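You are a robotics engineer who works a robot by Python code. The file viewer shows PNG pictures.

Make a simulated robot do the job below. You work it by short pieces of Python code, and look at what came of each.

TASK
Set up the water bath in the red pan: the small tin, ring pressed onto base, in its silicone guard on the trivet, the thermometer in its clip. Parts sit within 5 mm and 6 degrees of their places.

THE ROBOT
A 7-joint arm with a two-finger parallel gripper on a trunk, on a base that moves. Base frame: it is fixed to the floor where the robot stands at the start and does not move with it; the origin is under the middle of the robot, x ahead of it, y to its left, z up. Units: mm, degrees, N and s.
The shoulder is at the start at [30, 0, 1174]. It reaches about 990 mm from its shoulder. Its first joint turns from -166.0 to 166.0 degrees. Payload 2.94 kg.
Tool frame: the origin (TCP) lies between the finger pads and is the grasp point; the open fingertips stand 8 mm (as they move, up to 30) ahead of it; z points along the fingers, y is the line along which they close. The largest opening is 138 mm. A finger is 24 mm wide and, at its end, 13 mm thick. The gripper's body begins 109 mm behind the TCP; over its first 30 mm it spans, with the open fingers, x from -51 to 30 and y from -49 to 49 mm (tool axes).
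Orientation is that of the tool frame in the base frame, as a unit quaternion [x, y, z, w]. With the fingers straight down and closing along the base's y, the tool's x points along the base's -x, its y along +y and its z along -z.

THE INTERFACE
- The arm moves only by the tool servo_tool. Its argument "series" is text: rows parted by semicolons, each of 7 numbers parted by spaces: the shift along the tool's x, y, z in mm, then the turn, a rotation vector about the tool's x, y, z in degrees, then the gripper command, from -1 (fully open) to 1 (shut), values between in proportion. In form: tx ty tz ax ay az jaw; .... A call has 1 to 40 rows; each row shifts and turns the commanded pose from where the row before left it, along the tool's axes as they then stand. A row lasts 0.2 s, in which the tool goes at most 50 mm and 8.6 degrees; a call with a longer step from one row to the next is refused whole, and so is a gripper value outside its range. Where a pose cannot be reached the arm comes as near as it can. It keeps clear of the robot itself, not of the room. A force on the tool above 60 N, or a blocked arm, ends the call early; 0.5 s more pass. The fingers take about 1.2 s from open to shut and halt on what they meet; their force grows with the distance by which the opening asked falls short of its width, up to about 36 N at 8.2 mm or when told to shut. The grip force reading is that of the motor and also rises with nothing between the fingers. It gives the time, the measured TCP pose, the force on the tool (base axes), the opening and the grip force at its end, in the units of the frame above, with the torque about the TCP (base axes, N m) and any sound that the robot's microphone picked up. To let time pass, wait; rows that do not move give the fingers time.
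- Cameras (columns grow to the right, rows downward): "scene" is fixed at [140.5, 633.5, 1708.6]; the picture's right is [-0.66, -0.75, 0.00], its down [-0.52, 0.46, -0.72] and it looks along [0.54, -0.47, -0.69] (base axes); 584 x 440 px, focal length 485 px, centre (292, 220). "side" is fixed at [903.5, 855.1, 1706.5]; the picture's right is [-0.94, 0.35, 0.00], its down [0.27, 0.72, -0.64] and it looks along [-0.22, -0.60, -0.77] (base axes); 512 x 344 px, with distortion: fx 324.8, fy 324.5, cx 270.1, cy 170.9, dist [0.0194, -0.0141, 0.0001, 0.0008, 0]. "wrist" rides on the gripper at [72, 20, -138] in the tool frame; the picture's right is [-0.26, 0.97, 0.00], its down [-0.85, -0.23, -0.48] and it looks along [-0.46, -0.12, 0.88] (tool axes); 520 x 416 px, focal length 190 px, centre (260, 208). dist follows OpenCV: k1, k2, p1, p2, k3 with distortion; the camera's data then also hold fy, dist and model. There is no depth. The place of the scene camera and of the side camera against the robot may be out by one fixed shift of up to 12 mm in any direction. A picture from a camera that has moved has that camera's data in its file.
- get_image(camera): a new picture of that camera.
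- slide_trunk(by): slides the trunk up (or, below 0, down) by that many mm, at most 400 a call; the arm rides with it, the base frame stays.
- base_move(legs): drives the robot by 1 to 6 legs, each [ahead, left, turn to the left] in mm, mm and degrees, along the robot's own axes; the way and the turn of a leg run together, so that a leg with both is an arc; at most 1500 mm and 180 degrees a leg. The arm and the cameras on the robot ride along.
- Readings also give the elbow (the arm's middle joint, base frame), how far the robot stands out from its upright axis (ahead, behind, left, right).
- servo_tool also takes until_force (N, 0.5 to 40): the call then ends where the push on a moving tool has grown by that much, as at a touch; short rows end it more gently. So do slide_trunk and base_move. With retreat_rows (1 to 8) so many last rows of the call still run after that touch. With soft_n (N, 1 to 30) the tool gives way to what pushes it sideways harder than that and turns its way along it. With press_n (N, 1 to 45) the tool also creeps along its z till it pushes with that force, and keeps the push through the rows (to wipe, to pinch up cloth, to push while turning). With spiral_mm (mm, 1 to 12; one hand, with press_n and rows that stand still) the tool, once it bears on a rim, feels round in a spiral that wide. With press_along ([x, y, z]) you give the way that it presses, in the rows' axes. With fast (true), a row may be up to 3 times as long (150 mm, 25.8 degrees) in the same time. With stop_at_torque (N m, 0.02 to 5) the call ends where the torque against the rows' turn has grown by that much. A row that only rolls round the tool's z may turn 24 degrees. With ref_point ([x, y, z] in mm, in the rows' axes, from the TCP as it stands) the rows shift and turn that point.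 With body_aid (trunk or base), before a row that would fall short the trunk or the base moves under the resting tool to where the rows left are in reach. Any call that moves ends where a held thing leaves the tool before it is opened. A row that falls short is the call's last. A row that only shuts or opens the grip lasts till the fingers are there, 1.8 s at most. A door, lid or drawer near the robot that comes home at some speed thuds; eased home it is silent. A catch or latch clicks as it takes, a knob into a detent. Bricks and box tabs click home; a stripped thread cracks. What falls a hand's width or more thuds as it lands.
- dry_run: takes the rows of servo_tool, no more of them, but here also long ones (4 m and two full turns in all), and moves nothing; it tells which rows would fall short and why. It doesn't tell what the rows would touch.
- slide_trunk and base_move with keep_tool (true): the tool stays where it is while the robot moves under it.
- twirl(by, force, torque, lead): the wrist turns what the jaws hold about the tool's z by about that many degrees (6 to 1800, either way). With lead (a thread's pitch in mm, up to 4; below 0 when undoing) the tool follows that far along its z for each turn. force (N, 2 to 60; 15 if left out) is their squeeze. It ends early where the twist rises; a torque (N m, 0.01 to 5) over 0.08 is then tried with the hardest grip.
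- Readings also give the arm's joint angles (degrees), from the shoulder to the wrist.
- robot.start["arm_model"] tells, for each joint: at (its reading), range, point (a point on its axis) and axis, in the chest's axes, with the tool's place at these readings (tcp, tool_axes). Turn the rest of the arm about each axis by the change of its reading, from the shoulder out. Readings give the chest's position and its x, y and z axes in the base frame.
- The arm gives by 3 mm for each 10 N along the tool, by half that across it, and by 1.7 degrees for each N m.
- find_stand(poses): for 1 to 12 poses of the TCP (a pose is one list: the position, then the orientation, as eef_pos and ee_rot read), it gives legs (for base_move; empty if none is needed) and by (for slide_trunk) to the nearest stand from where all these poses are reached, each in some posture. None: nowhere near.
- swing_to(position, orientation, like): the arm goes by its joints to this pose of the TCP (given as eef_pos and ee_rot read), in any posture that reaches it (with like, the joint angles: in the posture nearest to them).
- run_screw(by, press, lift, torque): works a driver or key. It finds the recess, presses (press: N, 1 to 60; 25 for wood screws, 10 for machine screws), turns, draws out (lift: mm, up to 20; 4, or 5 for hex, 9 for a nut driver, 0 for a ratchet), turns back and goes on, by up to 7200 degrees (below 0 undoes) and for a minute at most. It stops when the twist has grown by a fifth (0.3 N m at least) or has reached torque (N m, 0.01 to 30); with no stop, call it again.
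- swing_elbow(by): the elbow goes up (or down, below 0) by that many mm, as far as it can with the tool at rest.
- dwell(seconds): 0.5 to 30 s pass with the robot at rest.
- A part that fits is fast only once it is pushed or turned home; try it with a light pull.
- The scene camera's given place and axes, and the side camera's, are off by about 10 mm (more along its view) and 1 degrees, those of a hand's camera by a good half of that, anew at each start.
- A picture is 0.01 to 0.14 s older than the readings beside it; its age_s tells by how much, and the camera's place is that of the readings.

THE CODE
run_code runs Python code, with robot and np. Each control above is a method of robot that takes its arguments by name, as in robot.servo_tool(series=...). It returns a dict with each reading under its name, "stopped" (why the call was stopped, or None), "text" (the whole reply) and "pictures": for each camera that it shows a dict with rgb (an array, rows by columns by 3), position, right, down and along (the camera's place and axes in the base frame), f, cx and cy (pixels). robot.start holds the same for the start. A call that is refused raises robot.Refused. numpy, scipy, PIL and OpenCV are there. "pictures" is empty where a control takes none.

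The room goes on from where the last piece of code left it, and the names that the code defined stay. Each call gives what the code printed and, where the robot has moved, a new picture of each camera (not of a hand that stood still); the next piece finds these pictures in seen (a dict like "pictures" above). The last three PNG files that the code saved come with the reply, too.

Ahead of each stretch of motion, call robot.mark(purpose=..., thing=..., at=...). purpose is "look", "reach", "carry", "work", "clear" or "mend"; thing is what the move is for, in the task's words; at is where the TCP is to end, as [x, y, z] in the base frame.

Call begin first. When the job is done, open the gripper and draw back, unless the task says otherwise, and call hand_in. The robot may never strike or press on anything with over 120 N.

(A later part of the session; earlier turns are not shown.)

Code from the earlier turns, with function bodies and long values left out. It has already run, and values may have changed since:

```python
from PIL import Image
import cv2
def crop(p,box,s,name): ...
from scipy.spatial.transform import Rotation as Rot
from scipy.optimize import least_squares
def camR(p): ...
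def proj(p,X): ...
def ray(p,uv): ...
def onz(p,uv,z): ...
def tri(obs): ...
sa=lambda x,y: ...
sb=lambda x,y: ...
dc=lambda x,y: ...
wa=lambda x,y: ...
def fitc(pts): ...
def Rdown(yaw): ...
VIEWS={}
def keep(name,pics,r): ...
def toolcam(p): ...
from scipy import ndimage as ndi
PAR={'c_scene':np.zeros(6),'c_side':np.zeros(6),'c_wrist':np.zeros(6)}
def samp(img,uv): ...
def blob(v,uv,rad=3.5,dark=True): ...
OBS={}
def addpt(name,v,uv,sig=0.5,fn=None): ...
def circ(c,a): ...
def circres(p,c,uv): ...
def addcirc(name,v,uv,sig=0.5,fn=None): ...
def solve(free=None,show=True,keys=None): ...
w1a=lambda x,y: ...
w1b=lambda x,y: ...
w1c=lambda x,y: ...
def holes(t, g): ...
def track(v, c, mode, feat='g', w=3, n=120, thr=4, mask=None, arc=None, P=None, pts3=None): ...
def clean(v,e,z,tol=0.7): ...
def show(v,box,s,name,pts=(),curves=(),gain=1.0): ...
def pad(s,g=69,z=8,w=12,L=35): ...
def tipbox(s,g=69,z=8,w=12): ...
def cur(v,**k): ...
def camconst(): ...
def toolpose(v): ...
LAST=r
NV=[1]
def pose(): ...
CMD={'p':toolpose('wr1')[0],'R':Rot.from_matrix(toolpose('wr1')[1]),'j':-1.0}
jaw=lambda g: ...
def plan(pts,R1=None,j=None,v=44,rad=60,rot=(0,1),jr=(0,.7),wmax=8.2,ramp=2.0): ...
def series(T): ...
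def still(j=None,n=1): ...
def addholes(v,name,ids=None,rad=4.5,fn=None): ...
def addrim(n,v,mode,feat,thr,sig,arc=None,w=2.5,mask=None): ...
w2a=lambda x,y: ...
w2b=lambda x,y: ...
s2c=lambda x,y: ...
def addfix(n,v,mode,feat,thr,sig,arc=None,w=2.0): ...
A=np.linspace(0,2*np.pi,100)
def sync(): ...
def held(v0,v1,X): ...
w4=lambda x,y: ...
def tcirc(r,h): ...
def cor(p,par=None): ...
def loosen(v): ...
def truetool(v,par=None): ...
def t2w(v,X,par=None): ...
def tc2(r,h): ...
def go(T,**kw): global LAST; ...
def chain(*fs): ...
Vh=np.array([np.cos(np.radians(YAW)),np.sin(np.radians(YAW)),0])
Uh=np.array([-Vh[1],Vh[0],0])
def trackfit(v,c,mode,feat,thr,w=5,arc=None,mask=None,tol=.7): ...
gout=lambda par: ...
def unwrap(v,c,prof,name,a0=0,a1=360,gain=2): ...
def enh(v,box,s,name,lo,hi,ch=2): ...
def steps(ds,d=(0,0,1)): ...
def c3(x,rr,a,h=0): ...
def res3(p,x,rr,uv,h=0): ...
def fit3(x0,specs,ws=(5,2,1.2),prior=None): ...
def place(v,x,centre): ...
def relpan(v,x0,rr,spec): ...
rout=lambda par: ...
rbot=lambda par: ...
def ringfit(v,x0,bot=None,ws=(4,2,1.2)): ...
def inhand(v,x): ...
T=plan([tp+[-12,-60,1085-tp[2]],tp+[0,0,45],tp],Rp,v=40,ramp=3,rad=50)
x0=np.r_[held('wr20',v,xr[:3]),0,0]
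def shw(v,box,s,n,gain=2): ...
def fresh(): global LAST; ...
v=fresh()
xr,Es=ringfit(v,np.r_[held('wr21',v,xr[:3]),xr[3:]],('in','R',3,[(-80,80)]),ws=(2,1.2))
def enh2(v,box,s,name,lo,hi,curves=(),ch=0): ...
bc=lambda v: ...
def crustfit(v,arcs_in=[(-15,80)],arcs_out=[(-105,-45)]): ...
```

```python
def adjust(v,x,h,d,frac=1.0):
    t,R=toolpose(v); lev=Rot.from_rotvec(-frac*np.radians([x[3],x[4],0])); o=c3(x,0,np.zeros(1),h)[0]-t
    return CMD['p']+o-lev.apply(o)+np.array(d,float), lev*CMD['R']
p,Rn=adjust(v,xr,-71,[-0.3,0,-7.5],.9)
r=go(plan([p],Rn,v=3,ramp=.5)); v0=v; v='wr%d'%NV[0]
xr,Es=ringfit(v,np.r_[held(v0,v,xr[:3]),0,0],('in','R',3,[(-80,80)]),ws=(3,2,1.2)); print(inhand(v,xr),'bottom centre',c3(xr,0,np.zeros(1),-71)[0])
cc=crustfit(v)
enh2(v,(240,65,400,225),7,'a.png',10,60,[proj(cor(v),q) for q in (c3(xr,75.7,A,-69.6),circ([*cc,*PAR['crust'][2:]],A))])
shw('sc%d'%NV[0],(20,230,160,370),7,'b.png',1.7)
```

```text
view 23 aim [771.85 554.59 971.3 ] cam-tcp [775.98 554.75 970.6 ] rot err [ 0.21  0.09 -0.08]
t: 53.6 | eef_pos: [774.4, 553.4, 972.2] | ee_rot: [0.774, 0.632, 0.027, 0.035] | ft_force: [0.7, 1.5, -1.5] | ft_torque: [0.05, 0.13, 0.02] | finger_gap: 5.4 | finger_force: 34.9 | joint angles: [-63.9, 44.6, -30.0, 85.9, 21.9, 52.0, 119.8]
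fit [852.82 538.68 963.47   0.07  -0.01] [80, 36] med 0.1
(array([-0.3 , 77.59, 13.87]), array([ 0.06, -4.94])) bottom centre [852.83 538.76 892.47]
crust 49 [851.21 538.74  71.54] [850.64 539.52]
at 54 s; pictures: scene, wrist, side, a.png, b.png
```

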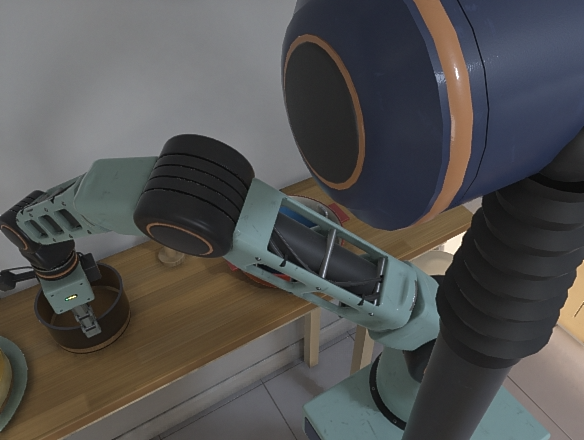

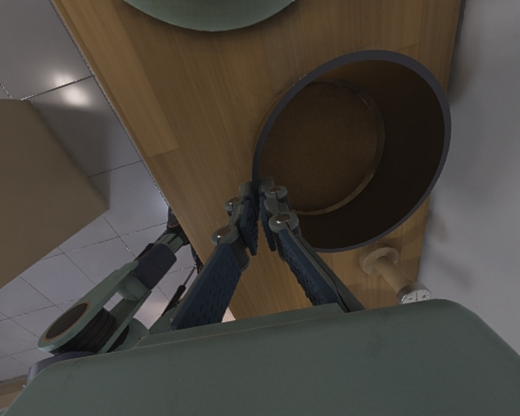

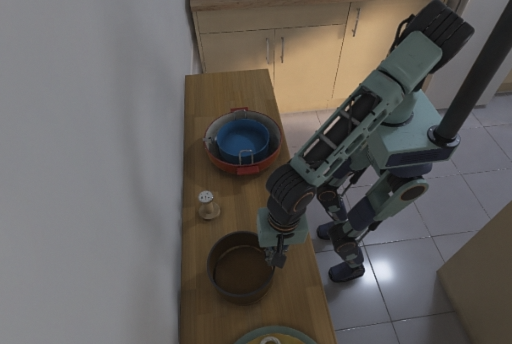

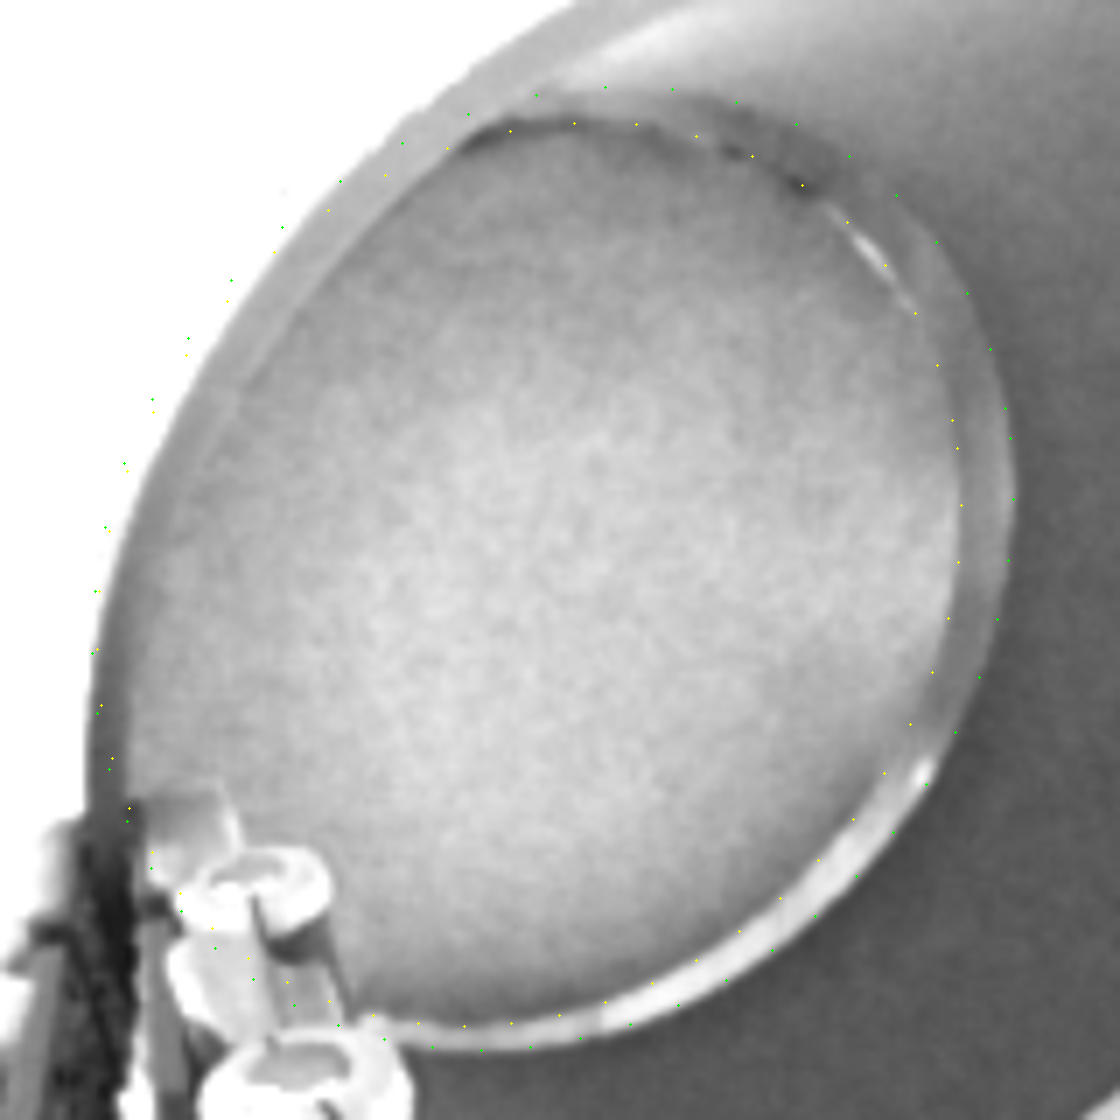

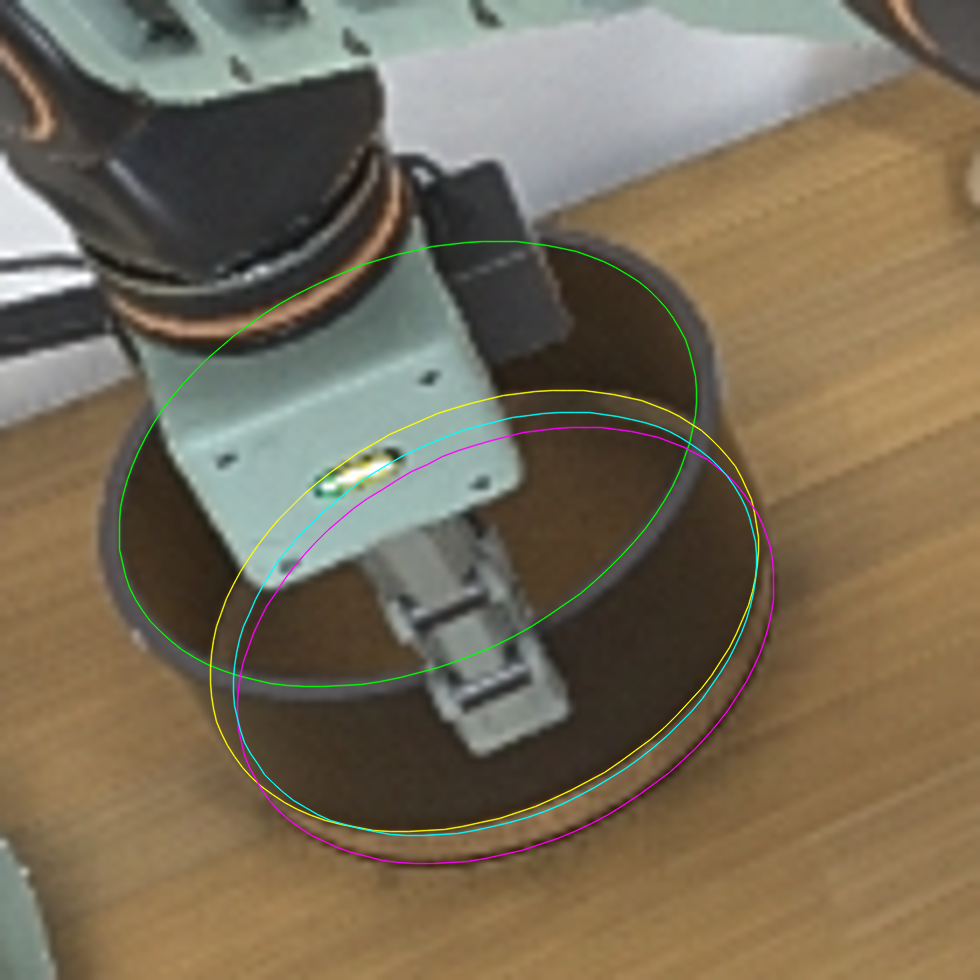

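```python
robot.mark(purpose='work',thing='ring onto the base of the small tin',at=[773,554,954])
p=CMD['p']+[-1.7,.2,0]
r=go(plan([p+[0,0,-1.5],p+[0,0,-23]],v=2.6,ramp=0,rad=.5),until_force=4); v0=v; v='wr%d'%NV[0]
xr,Es=ringfit(v,np.r_[held(v0,v,xr[:3]),0,0],None,ws=(4,2,1.2)); print(inhand(v,xr),'bottom centre',c3(xr,0,np.zeros(1),-71)[0],CMD['p'])
enh2(v,(240,65,400,225),7,'a.png',10,60,[proj(cor(v),q) for q in (c3(xr,75.7,A,-69.6),circ([*cc,*PAR['crust'][2:]],A))])
show('sc%d'%NV[0],(20,230,160,370),7,'b.png',gain=2)
```

```text
view 24 aim [770.15 554.79 948.3 ] cam-tcp [772.94 553.9  954.5 ] rot err [ 0.23 -0.08 -0.06]
t: 56.0 | eef_pos: [771.1, 554.1, 954.4] | ee_rot: [0.774, 0.632, 0.027, 0.036] | ft_force: [-0.1, -0.4, 0.9] | ft_torque: [-0.01, 0.03, -0.01] | finger_gap: 5.4 | finger_force: 34.9 | joint angles: [-63.9, 45.6, -29.3, 87.0, 22.4, 49.7, 119.7] | stopped in row 10: the force on the tool changed by as much as was asked; the commanded pose now lies on the row's line, as far along as the tool got
fit [849.76 537.84 948.64  -0.01  -1.09] [79] med 0.1
(array([-0.33, 77.65, 12.83]), array([ 0.14, -4.03])) bottom centre [851.12 537.83 877.65] [770.15 554.79 954.5 ]
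at 56 s; pictures: scene, wrist, side, a.png, b.png
```

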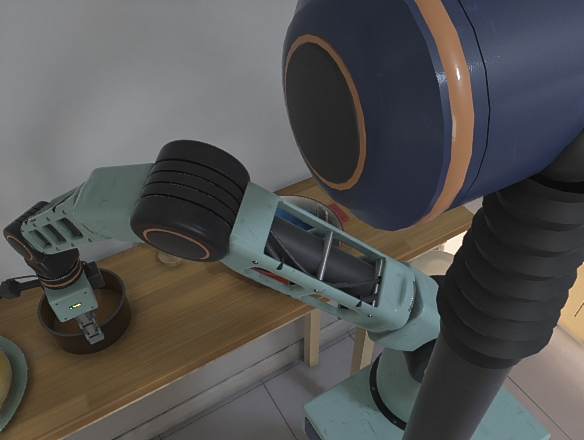

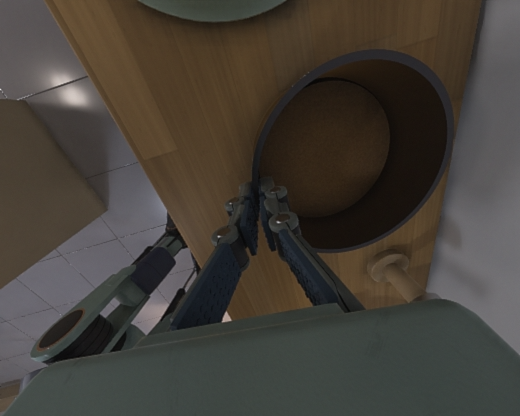

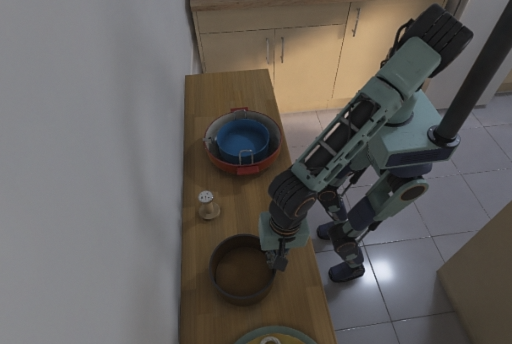

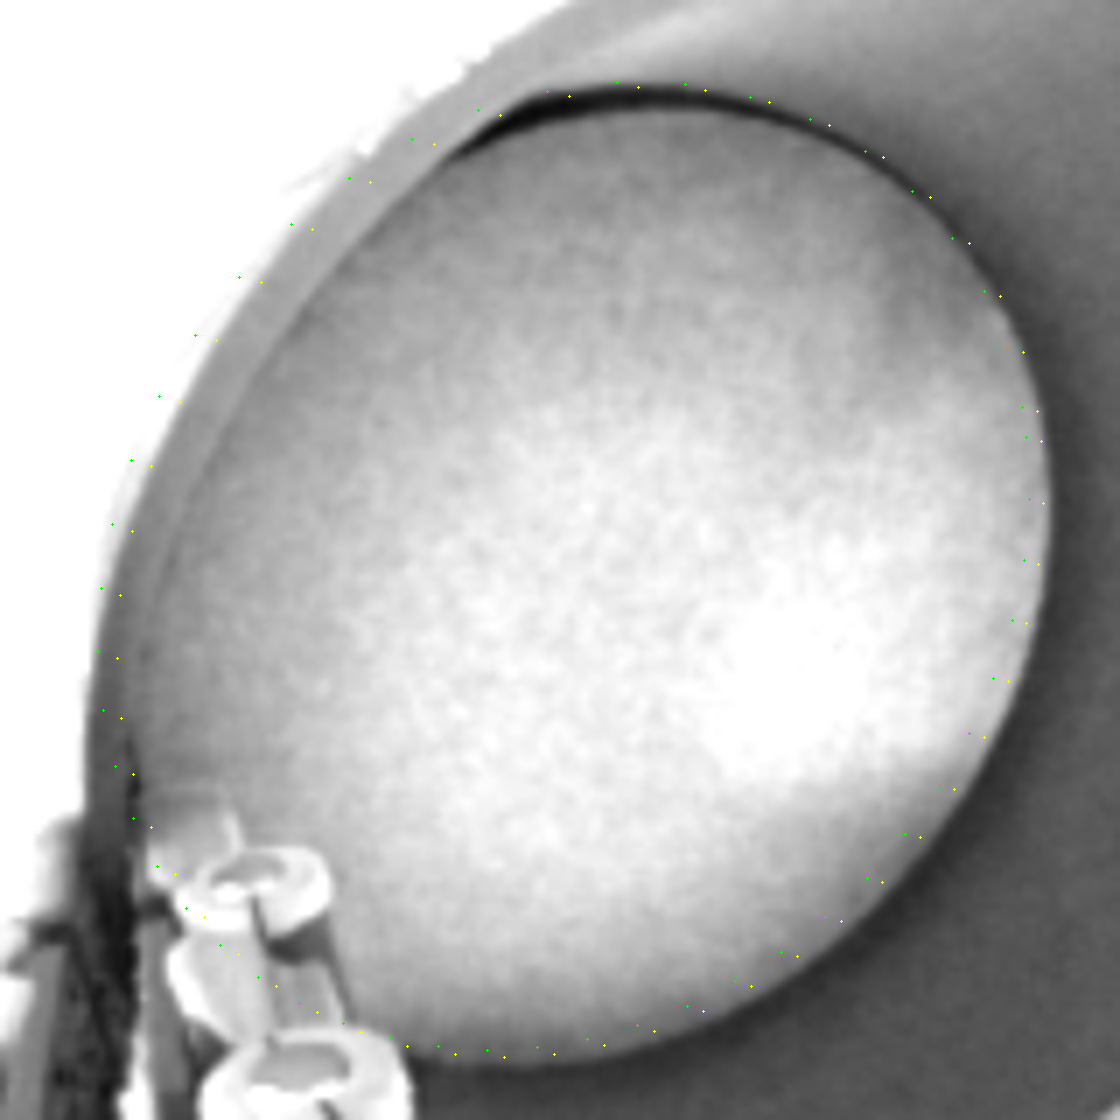

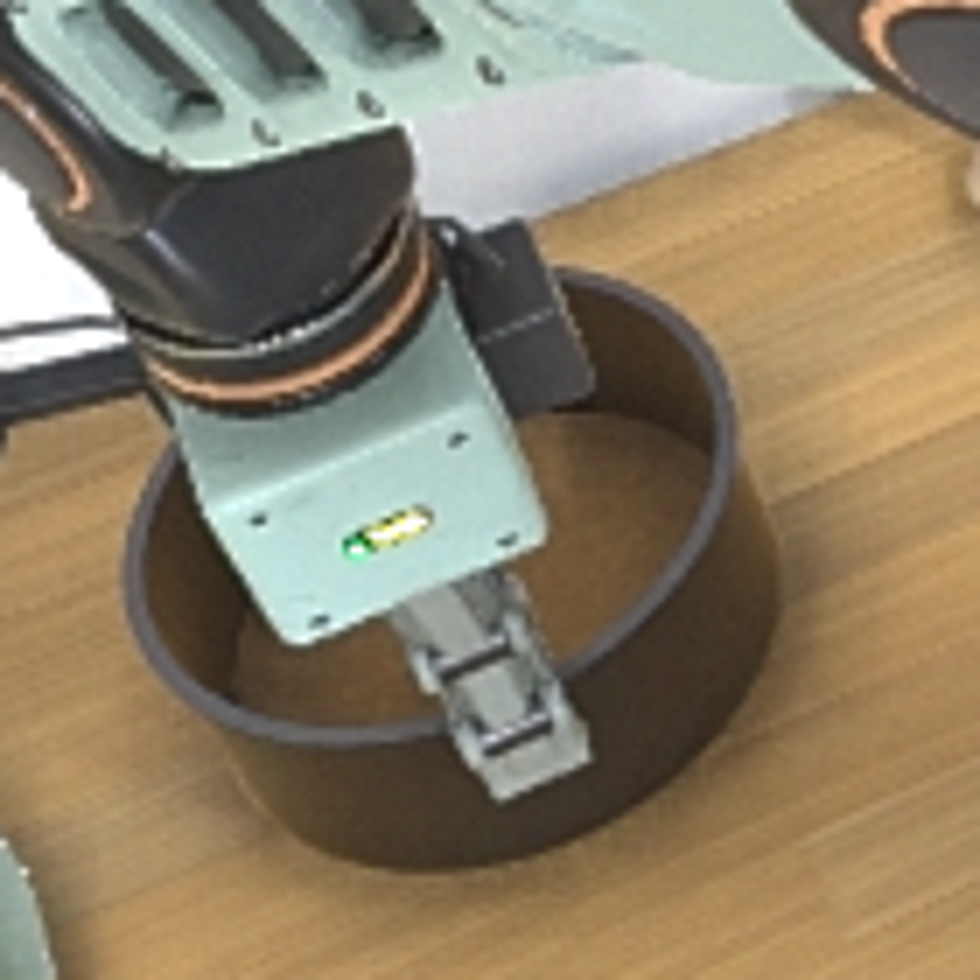

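```python
P0,R0c=CMD['p'].copy(),CMD['R']
r=go(plan([P0+[0,0,-6.5]+1.0*Vh+.4*Uh],Rot.from_rotvec(np.radians(2.0)*Uh)*R0c,v=1.2,ramp=0),until_force=22); v0=v; v='wr%d'%NV[0]
xr,Es=ringfit(v,np.r_[xr[:3],0,0],None,ws=(4,2,1.2)); print(inhand(v,xr),'bottom centre',c3(xr,0,np.zeros(1),-71)[0],CMD['p'])
enh2(v,(240,65,400,225),7,'a.png',10,60)
```

```text
view 25 aim [771.21 554.98 948.  ] cam-tcp [773.14 553.97 954.64] rot err [ 0.12 -0.37 -0.19]
t: 57.5 | eef_pos: [772.1, 553.0, 954.5] | ee_rot: [0.776, 0.63, 0.018, 0.024] | ft_force: [-2.7, 0.0, 12.6] | ft_torque: [-0.03, 0.06, 0.01] | finger_gap: 5.4 | finger_force: 34.4 | joint angles: [-62.4, 46.5, -28.6, 85.1, 23.0, 52.0, 119.1] | heard: snap
fit [849.74 537.77 947.34   0.08  -0.22] [77] med 0.11
(array([-0.33, 77.72, 11.95]), array([ 0.1 , -3.22])) bottom centre [850.01 537.87 876.34] [771.21 554.98 948.  ]
at 58 s; pictures: scene, wrist, side, a.png
```

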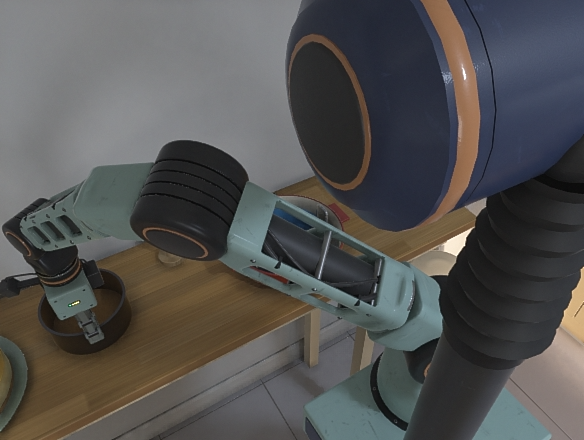

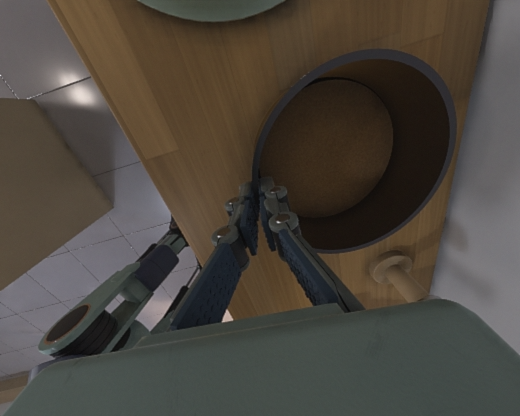

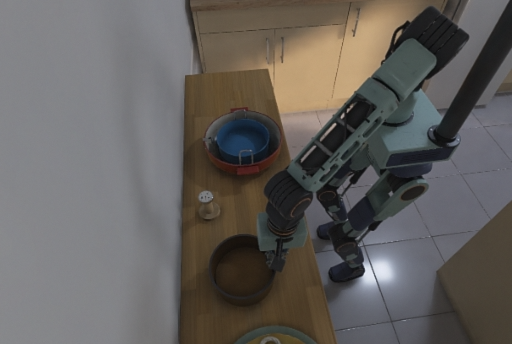

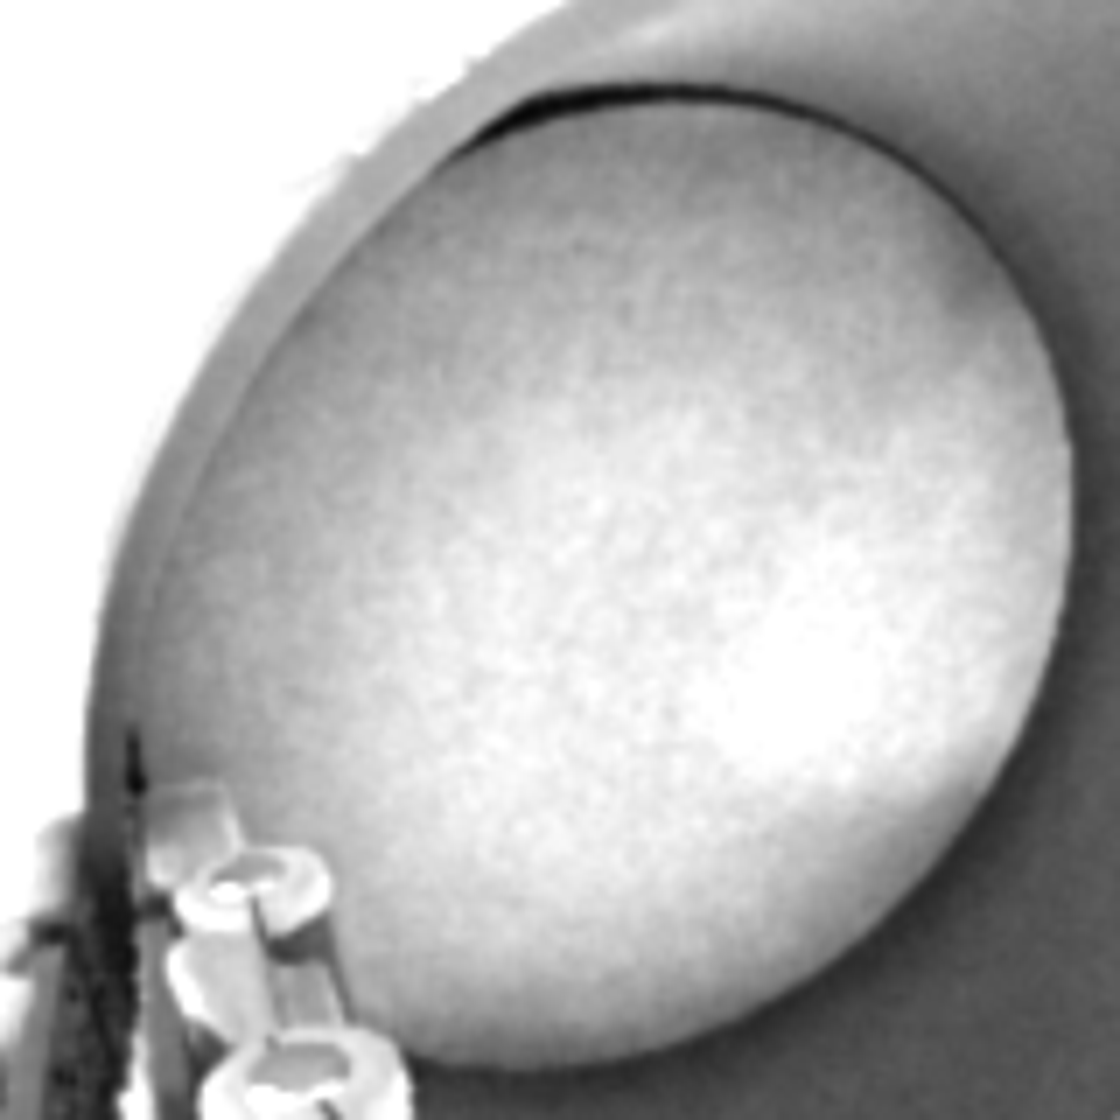

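```python
r=go(plan([[770.3,554.8,976]],Rot.from_rotvec(np.radians(-.3)*Uh)*R0c,v=4.5,ramp=1)); v0=v; v='wr%d'%NV[0]
xr,Es=ringfit(v,np.r_[xr[:3]+[0,0,20],0,0],None,ws=(6,3,2,1.2)); print(inhand(v,xr),'bottom centre',c3(xr,0,np.zeros(1),-71)[0],CMD['p'])
def showtin(v,n='a.png'): show(v,(200,0,520,290),4.2,n,[],[proj(cor(v),c3(xr,*q)) for q in ((75.4,A,0),(72.4,A,-58))],gain=2)
showtin(v); show('sc%d'%NV[0],(20,230,160,370),7,'b.png',gain=2)
```

```text
view 26 aim [770.3 554.8 976. ] cam-tcp [772.85 553.65 975.99] rot err [ 0.13  0.19 -0.18]
t: 59.6 | eef_pos: [771.8, 554.0, 974.9] | ee_rot: [0.775, 0.63, 0.028, 0.036] | ft_force: [0.5, 0.2, -4.1] | ft_torque: [0.07, 0.26, 0.01] | finger_gap: 5.4 | finger_force: 34.9 | joint angles: [-64.4, 43.8, -30.1, 86.6, 21.4, 51.9, 120.4]
fit [849.72 537.37 967.45   0.46   0.98] [79] med 0.11
(array([-0.35, 77.49, 15.57]), array([ 0.33, -6.21])) bottom centre [848.51 537.94 896.47] [770.3 554.8 976. ]
at 60 s; pictures: scene, wrist, side, a.png, b.png
```

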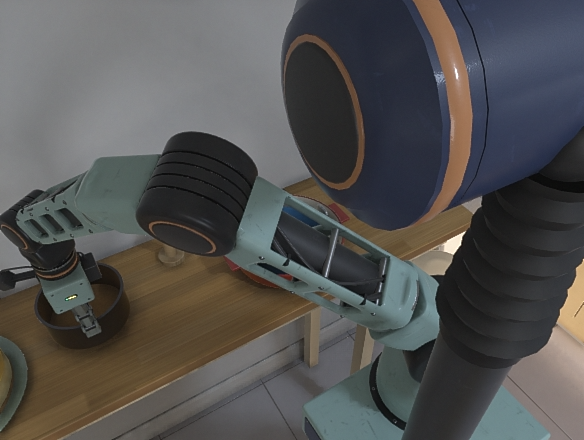

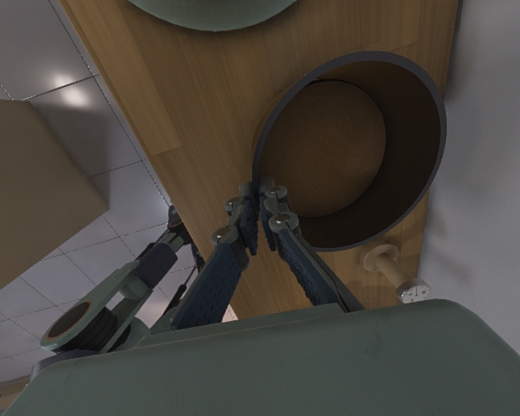

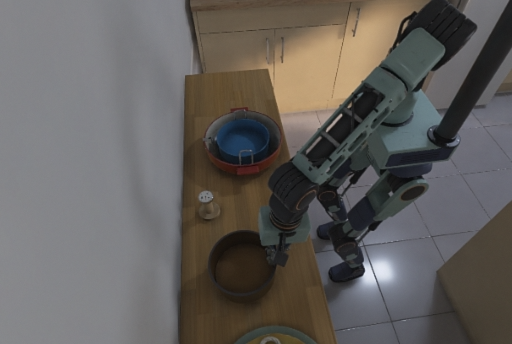

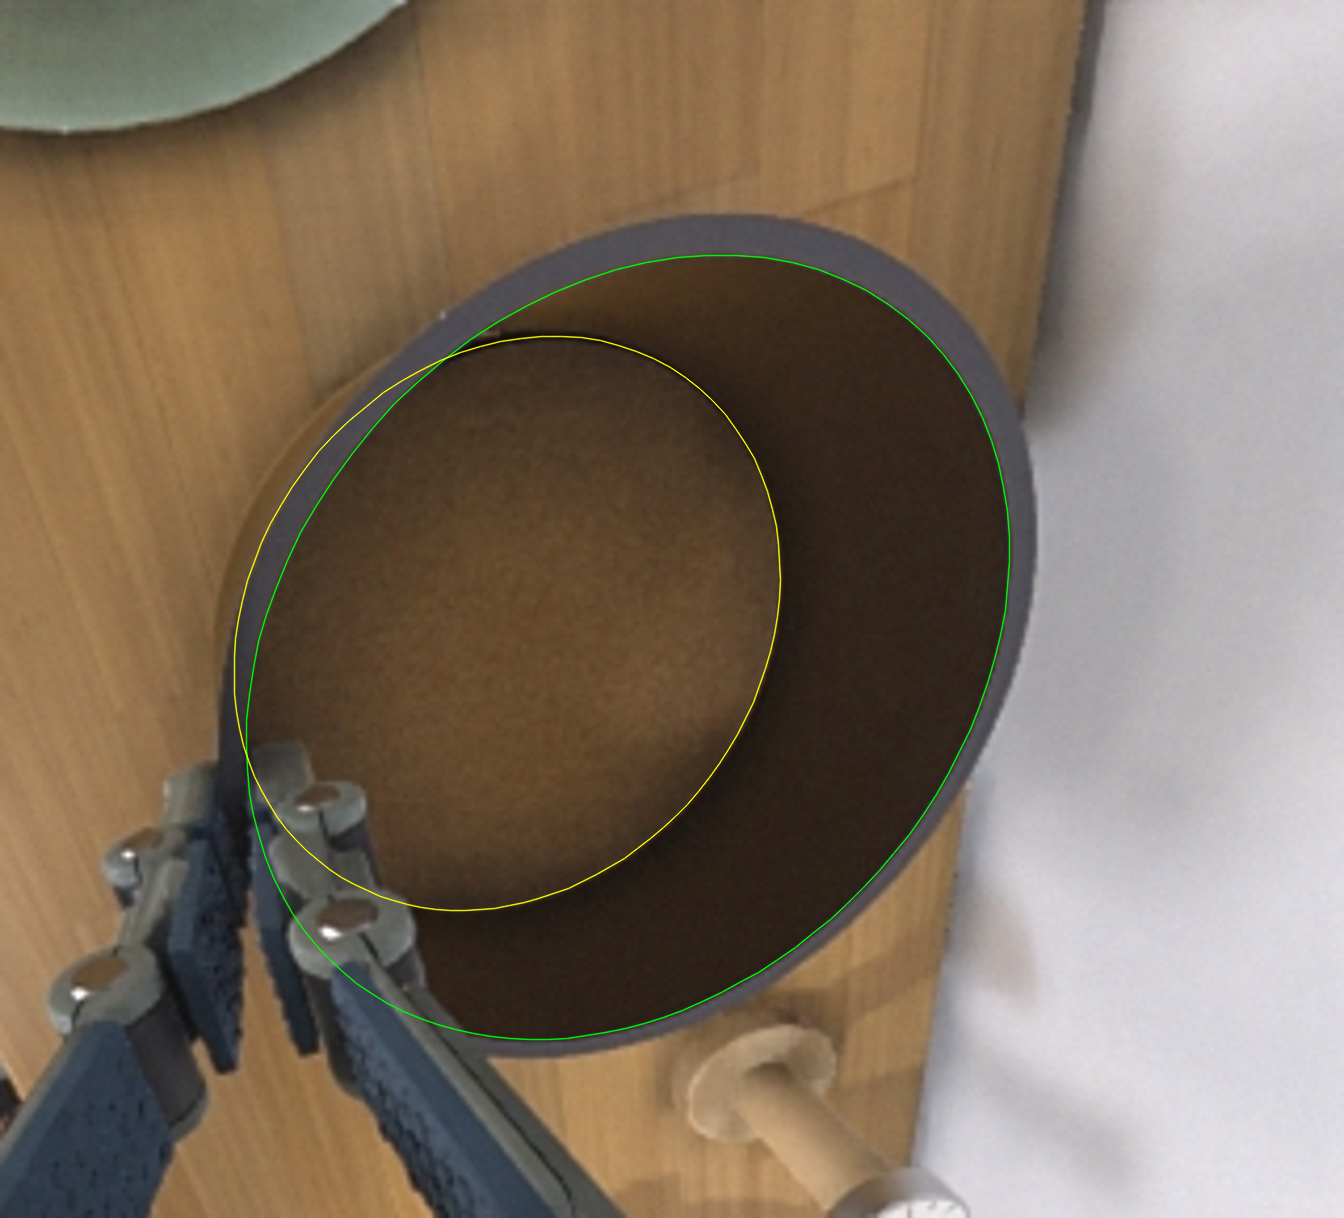

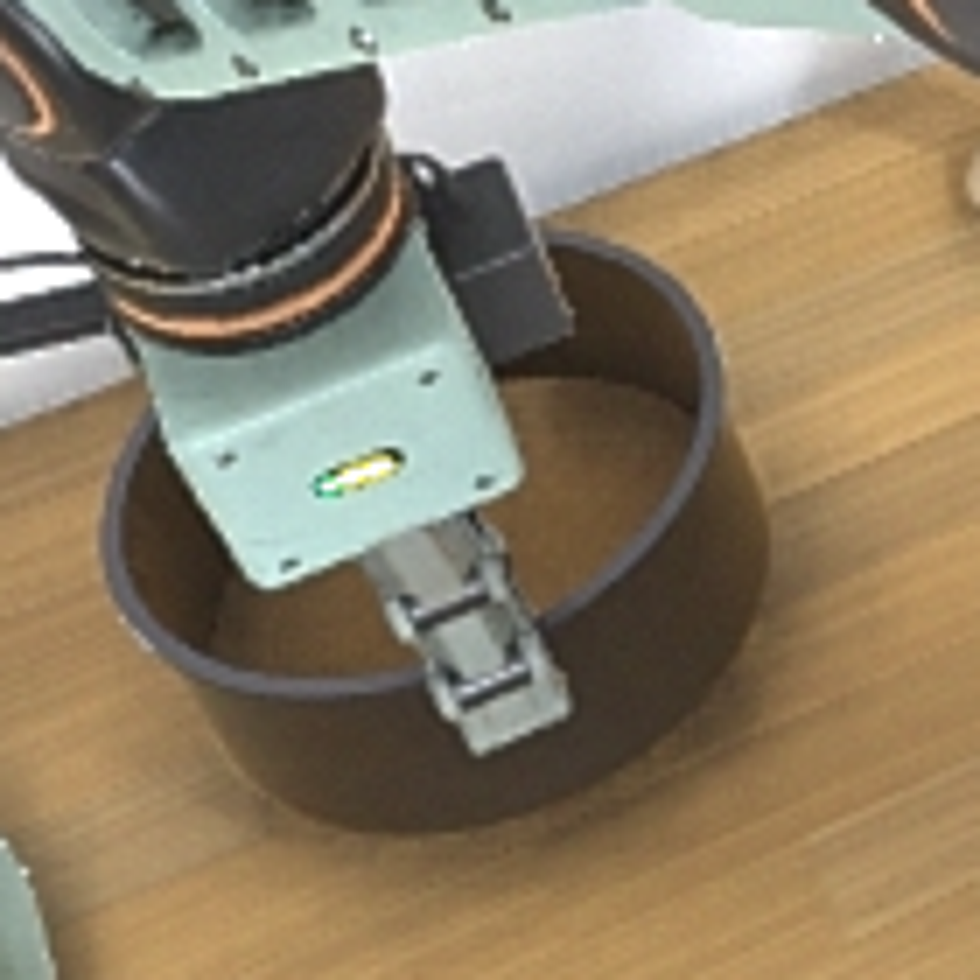

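```python
xg17,_=fit3([721.5,120,939,0,0],[('wr17',85.8,0,'in','br',12,None)]); xp17,_=fit3([*PAR['pan'][:3],0,0],[('wr17',PAR['pan'][3],0,'in','G',15,None)],ws=(3,2,1.2))
GC=PAR['pan'][:3]+xg17[:3]-xp17[:3]; print(GC)
tp,Rp=place(v,xr,[*GC[:2],1026]); print(tp)
robot.mark(purpose='carry',thing='small tin into its silicone guard',at=[float(tp[0]),float(tp[1]),972])
p=CMD['p']
T=plan([[p[0],p[1],1082],[tp[0],tp[1],1082],tp],Rp,v=26,ramp=4,rad=40,rot=(0,.5)); print(len(T))
r=go(T); v0=v; v='wr%d'%NV[0]
xr,Es=ringfit(v,np.r_[held(v0,v,xr[:3]),0,0],None,ws=(5,3,2,1.2)); print(inhand(v,xr),'bottom centre',c3(xr,0,np.zeros(1),-71)[0],CMD['p'])
show(v,(150,0,520,290),3.7,'a.png',[],[proj(cor(v),q) for q in (c3(xr,75.4,A),circ(PAR['pan'],A),circ([*GC,85.8],A))],gain=1.8)
```

```text
fit [721.73 120.37 940.78   0.11  -0.13] [105] med 0.09
fit [721.62 120.76 942.86   0.07  -0.06] [79] med 0.08
[721.3  119.95 938.41]
[ 644.29  136.29 1033.09]
26
view 27 aim [ 644.29  136.29 1033.09] cam-tcp [ 645.44  136.08 1033.34] rot err [0.06 0.05 0.03]
t: 65.2 | eef_pos: [643.6, 134.1, 1032.0] | ee_rot: [0.774, 0.631, 0.032, 0.045] | ft_force: [-1.1, -0.1, -2.4] | ft_torque: [0.06, 0.26, 0.01] | finger_gap: 5.4 | finger_force: 34.9 | joint angles: [-42.2, 11.4, -53.0, 128.2, 15.2, 39.6, 70.0]
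fit [ 722.48  119.82 1026.11    0.02    0.38] [78] med 0.1
(array([-0.31, 77.51, 15.63]), array([ 0.23, -6.52])) bottom centre [722.01 119.84 955.11] [ 644.29  136.29 1033.09]
at 65 s; pictures: scene, wrist, side, a.png
```

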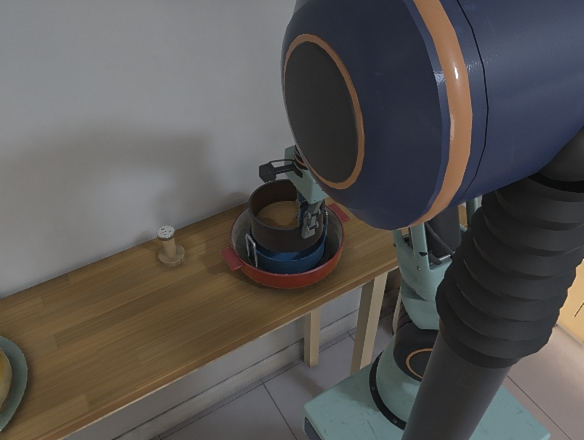

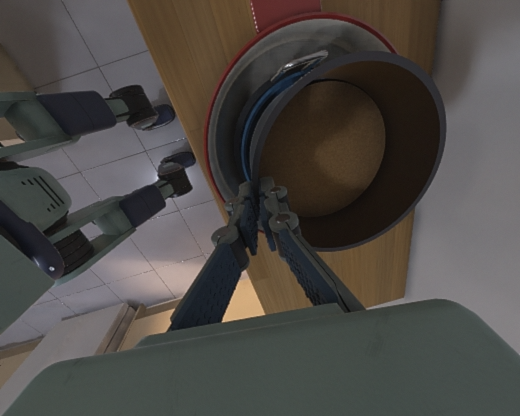

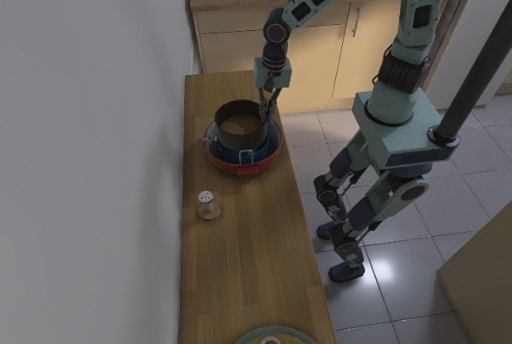

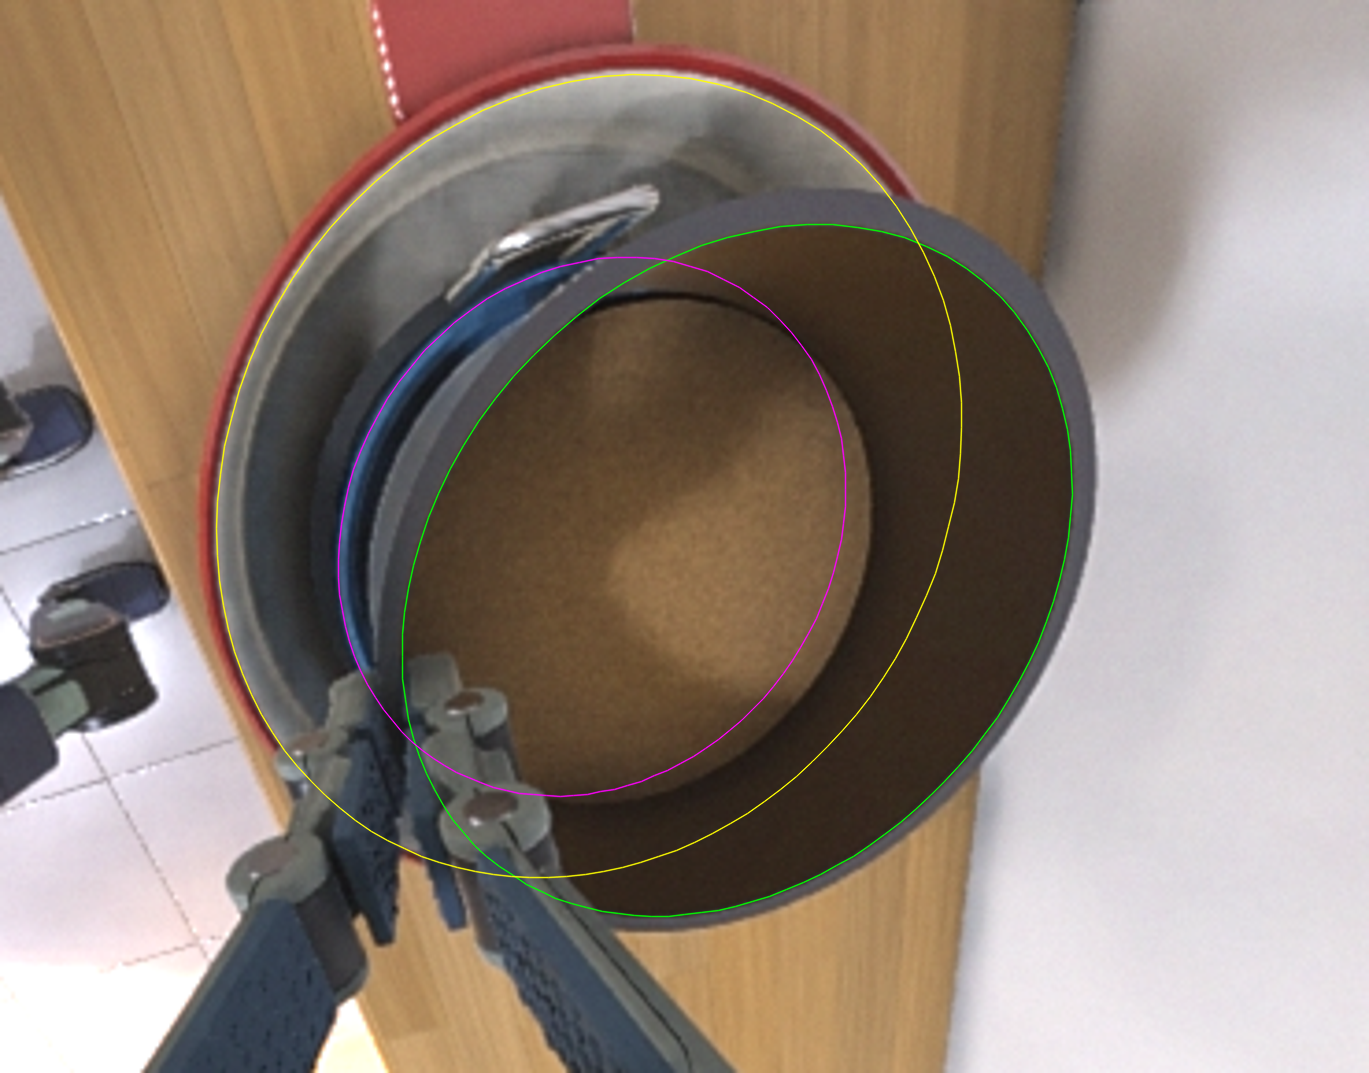

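```python
p=CMD['p']+[.5,1.0,0]
r=go(plan([[p[0],p[1],1023],[p[0],p[1],963]],v=5,ramp=1,rad=4),until_force=4.5); v0=v; v='wr%d'%NV[0]
xr,Es=ringfit(v,np.r_[held(v0,v,xr[:3]),0,0],None,ws=(5,3,2,1.2)); print(inhand(v,xr),'bottom centre',c3(xr,0,np.zeros(1),-71)[0],CMD['p'])
xp,_=fit3([*PAR['pan'][:3],0,0],[(v,PAR['pan'][3],0,'in','G',15,None)],ws=(3,2,1.2)); print('rel',xr-xp)
show(v,(150,0,520,290),3.7,'a.png',[],[proj(cor(v),q) for q in (c3(xr,75.4,A),c3(xp,PAR['pan'][3],A),circ([*GC,85.8],A))],gain=1.8)
show('sc%d'%NV[0],(210,150,370,300),7,'b.png',gain=2)
```

```text
view 28 aim [644.79 137.29 963.  ] cam-tcp [647.22 137.09 971.94] rot err [ 0.02 -0.13 -0.02]
t: 68.8 | eef_pos: [645.6, 136.0, 971.2] | ee_rot: [0.774, 0.631, 0.034, 0.044] | ft_force: [0.1, -0.3, -3.1] | ft_torque: [0.07, 0.2, -0.02] | finger_gap: 5.4 | finger_force: 35.4 | joint angles: [-32.5, 20.0, -43.6, 131.3, 28.7, 30.6, 58.0] | stopped in row 16: the force on the tool changed by as much as was asked; the commanded pose now lies on the row's line, as far along as the tool got
fit [724.25 120.84 965.15  -0.    -0.34] [78] med 0.1
(array([-0.23, 77.5 , 15.44]), array([ 0.36, -6.  ])) bottom centre [724.67 120.83 894.15] [644.79 137.29 971.94]
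fit [722.46 120.78 941.83   0.03  -0.11] [79] med 0.08
rel [ 1.79  0.05 23.33 -0.03 -0.23]
at 69 s; pictures: scene, wrist, side, a.png, b.png
```

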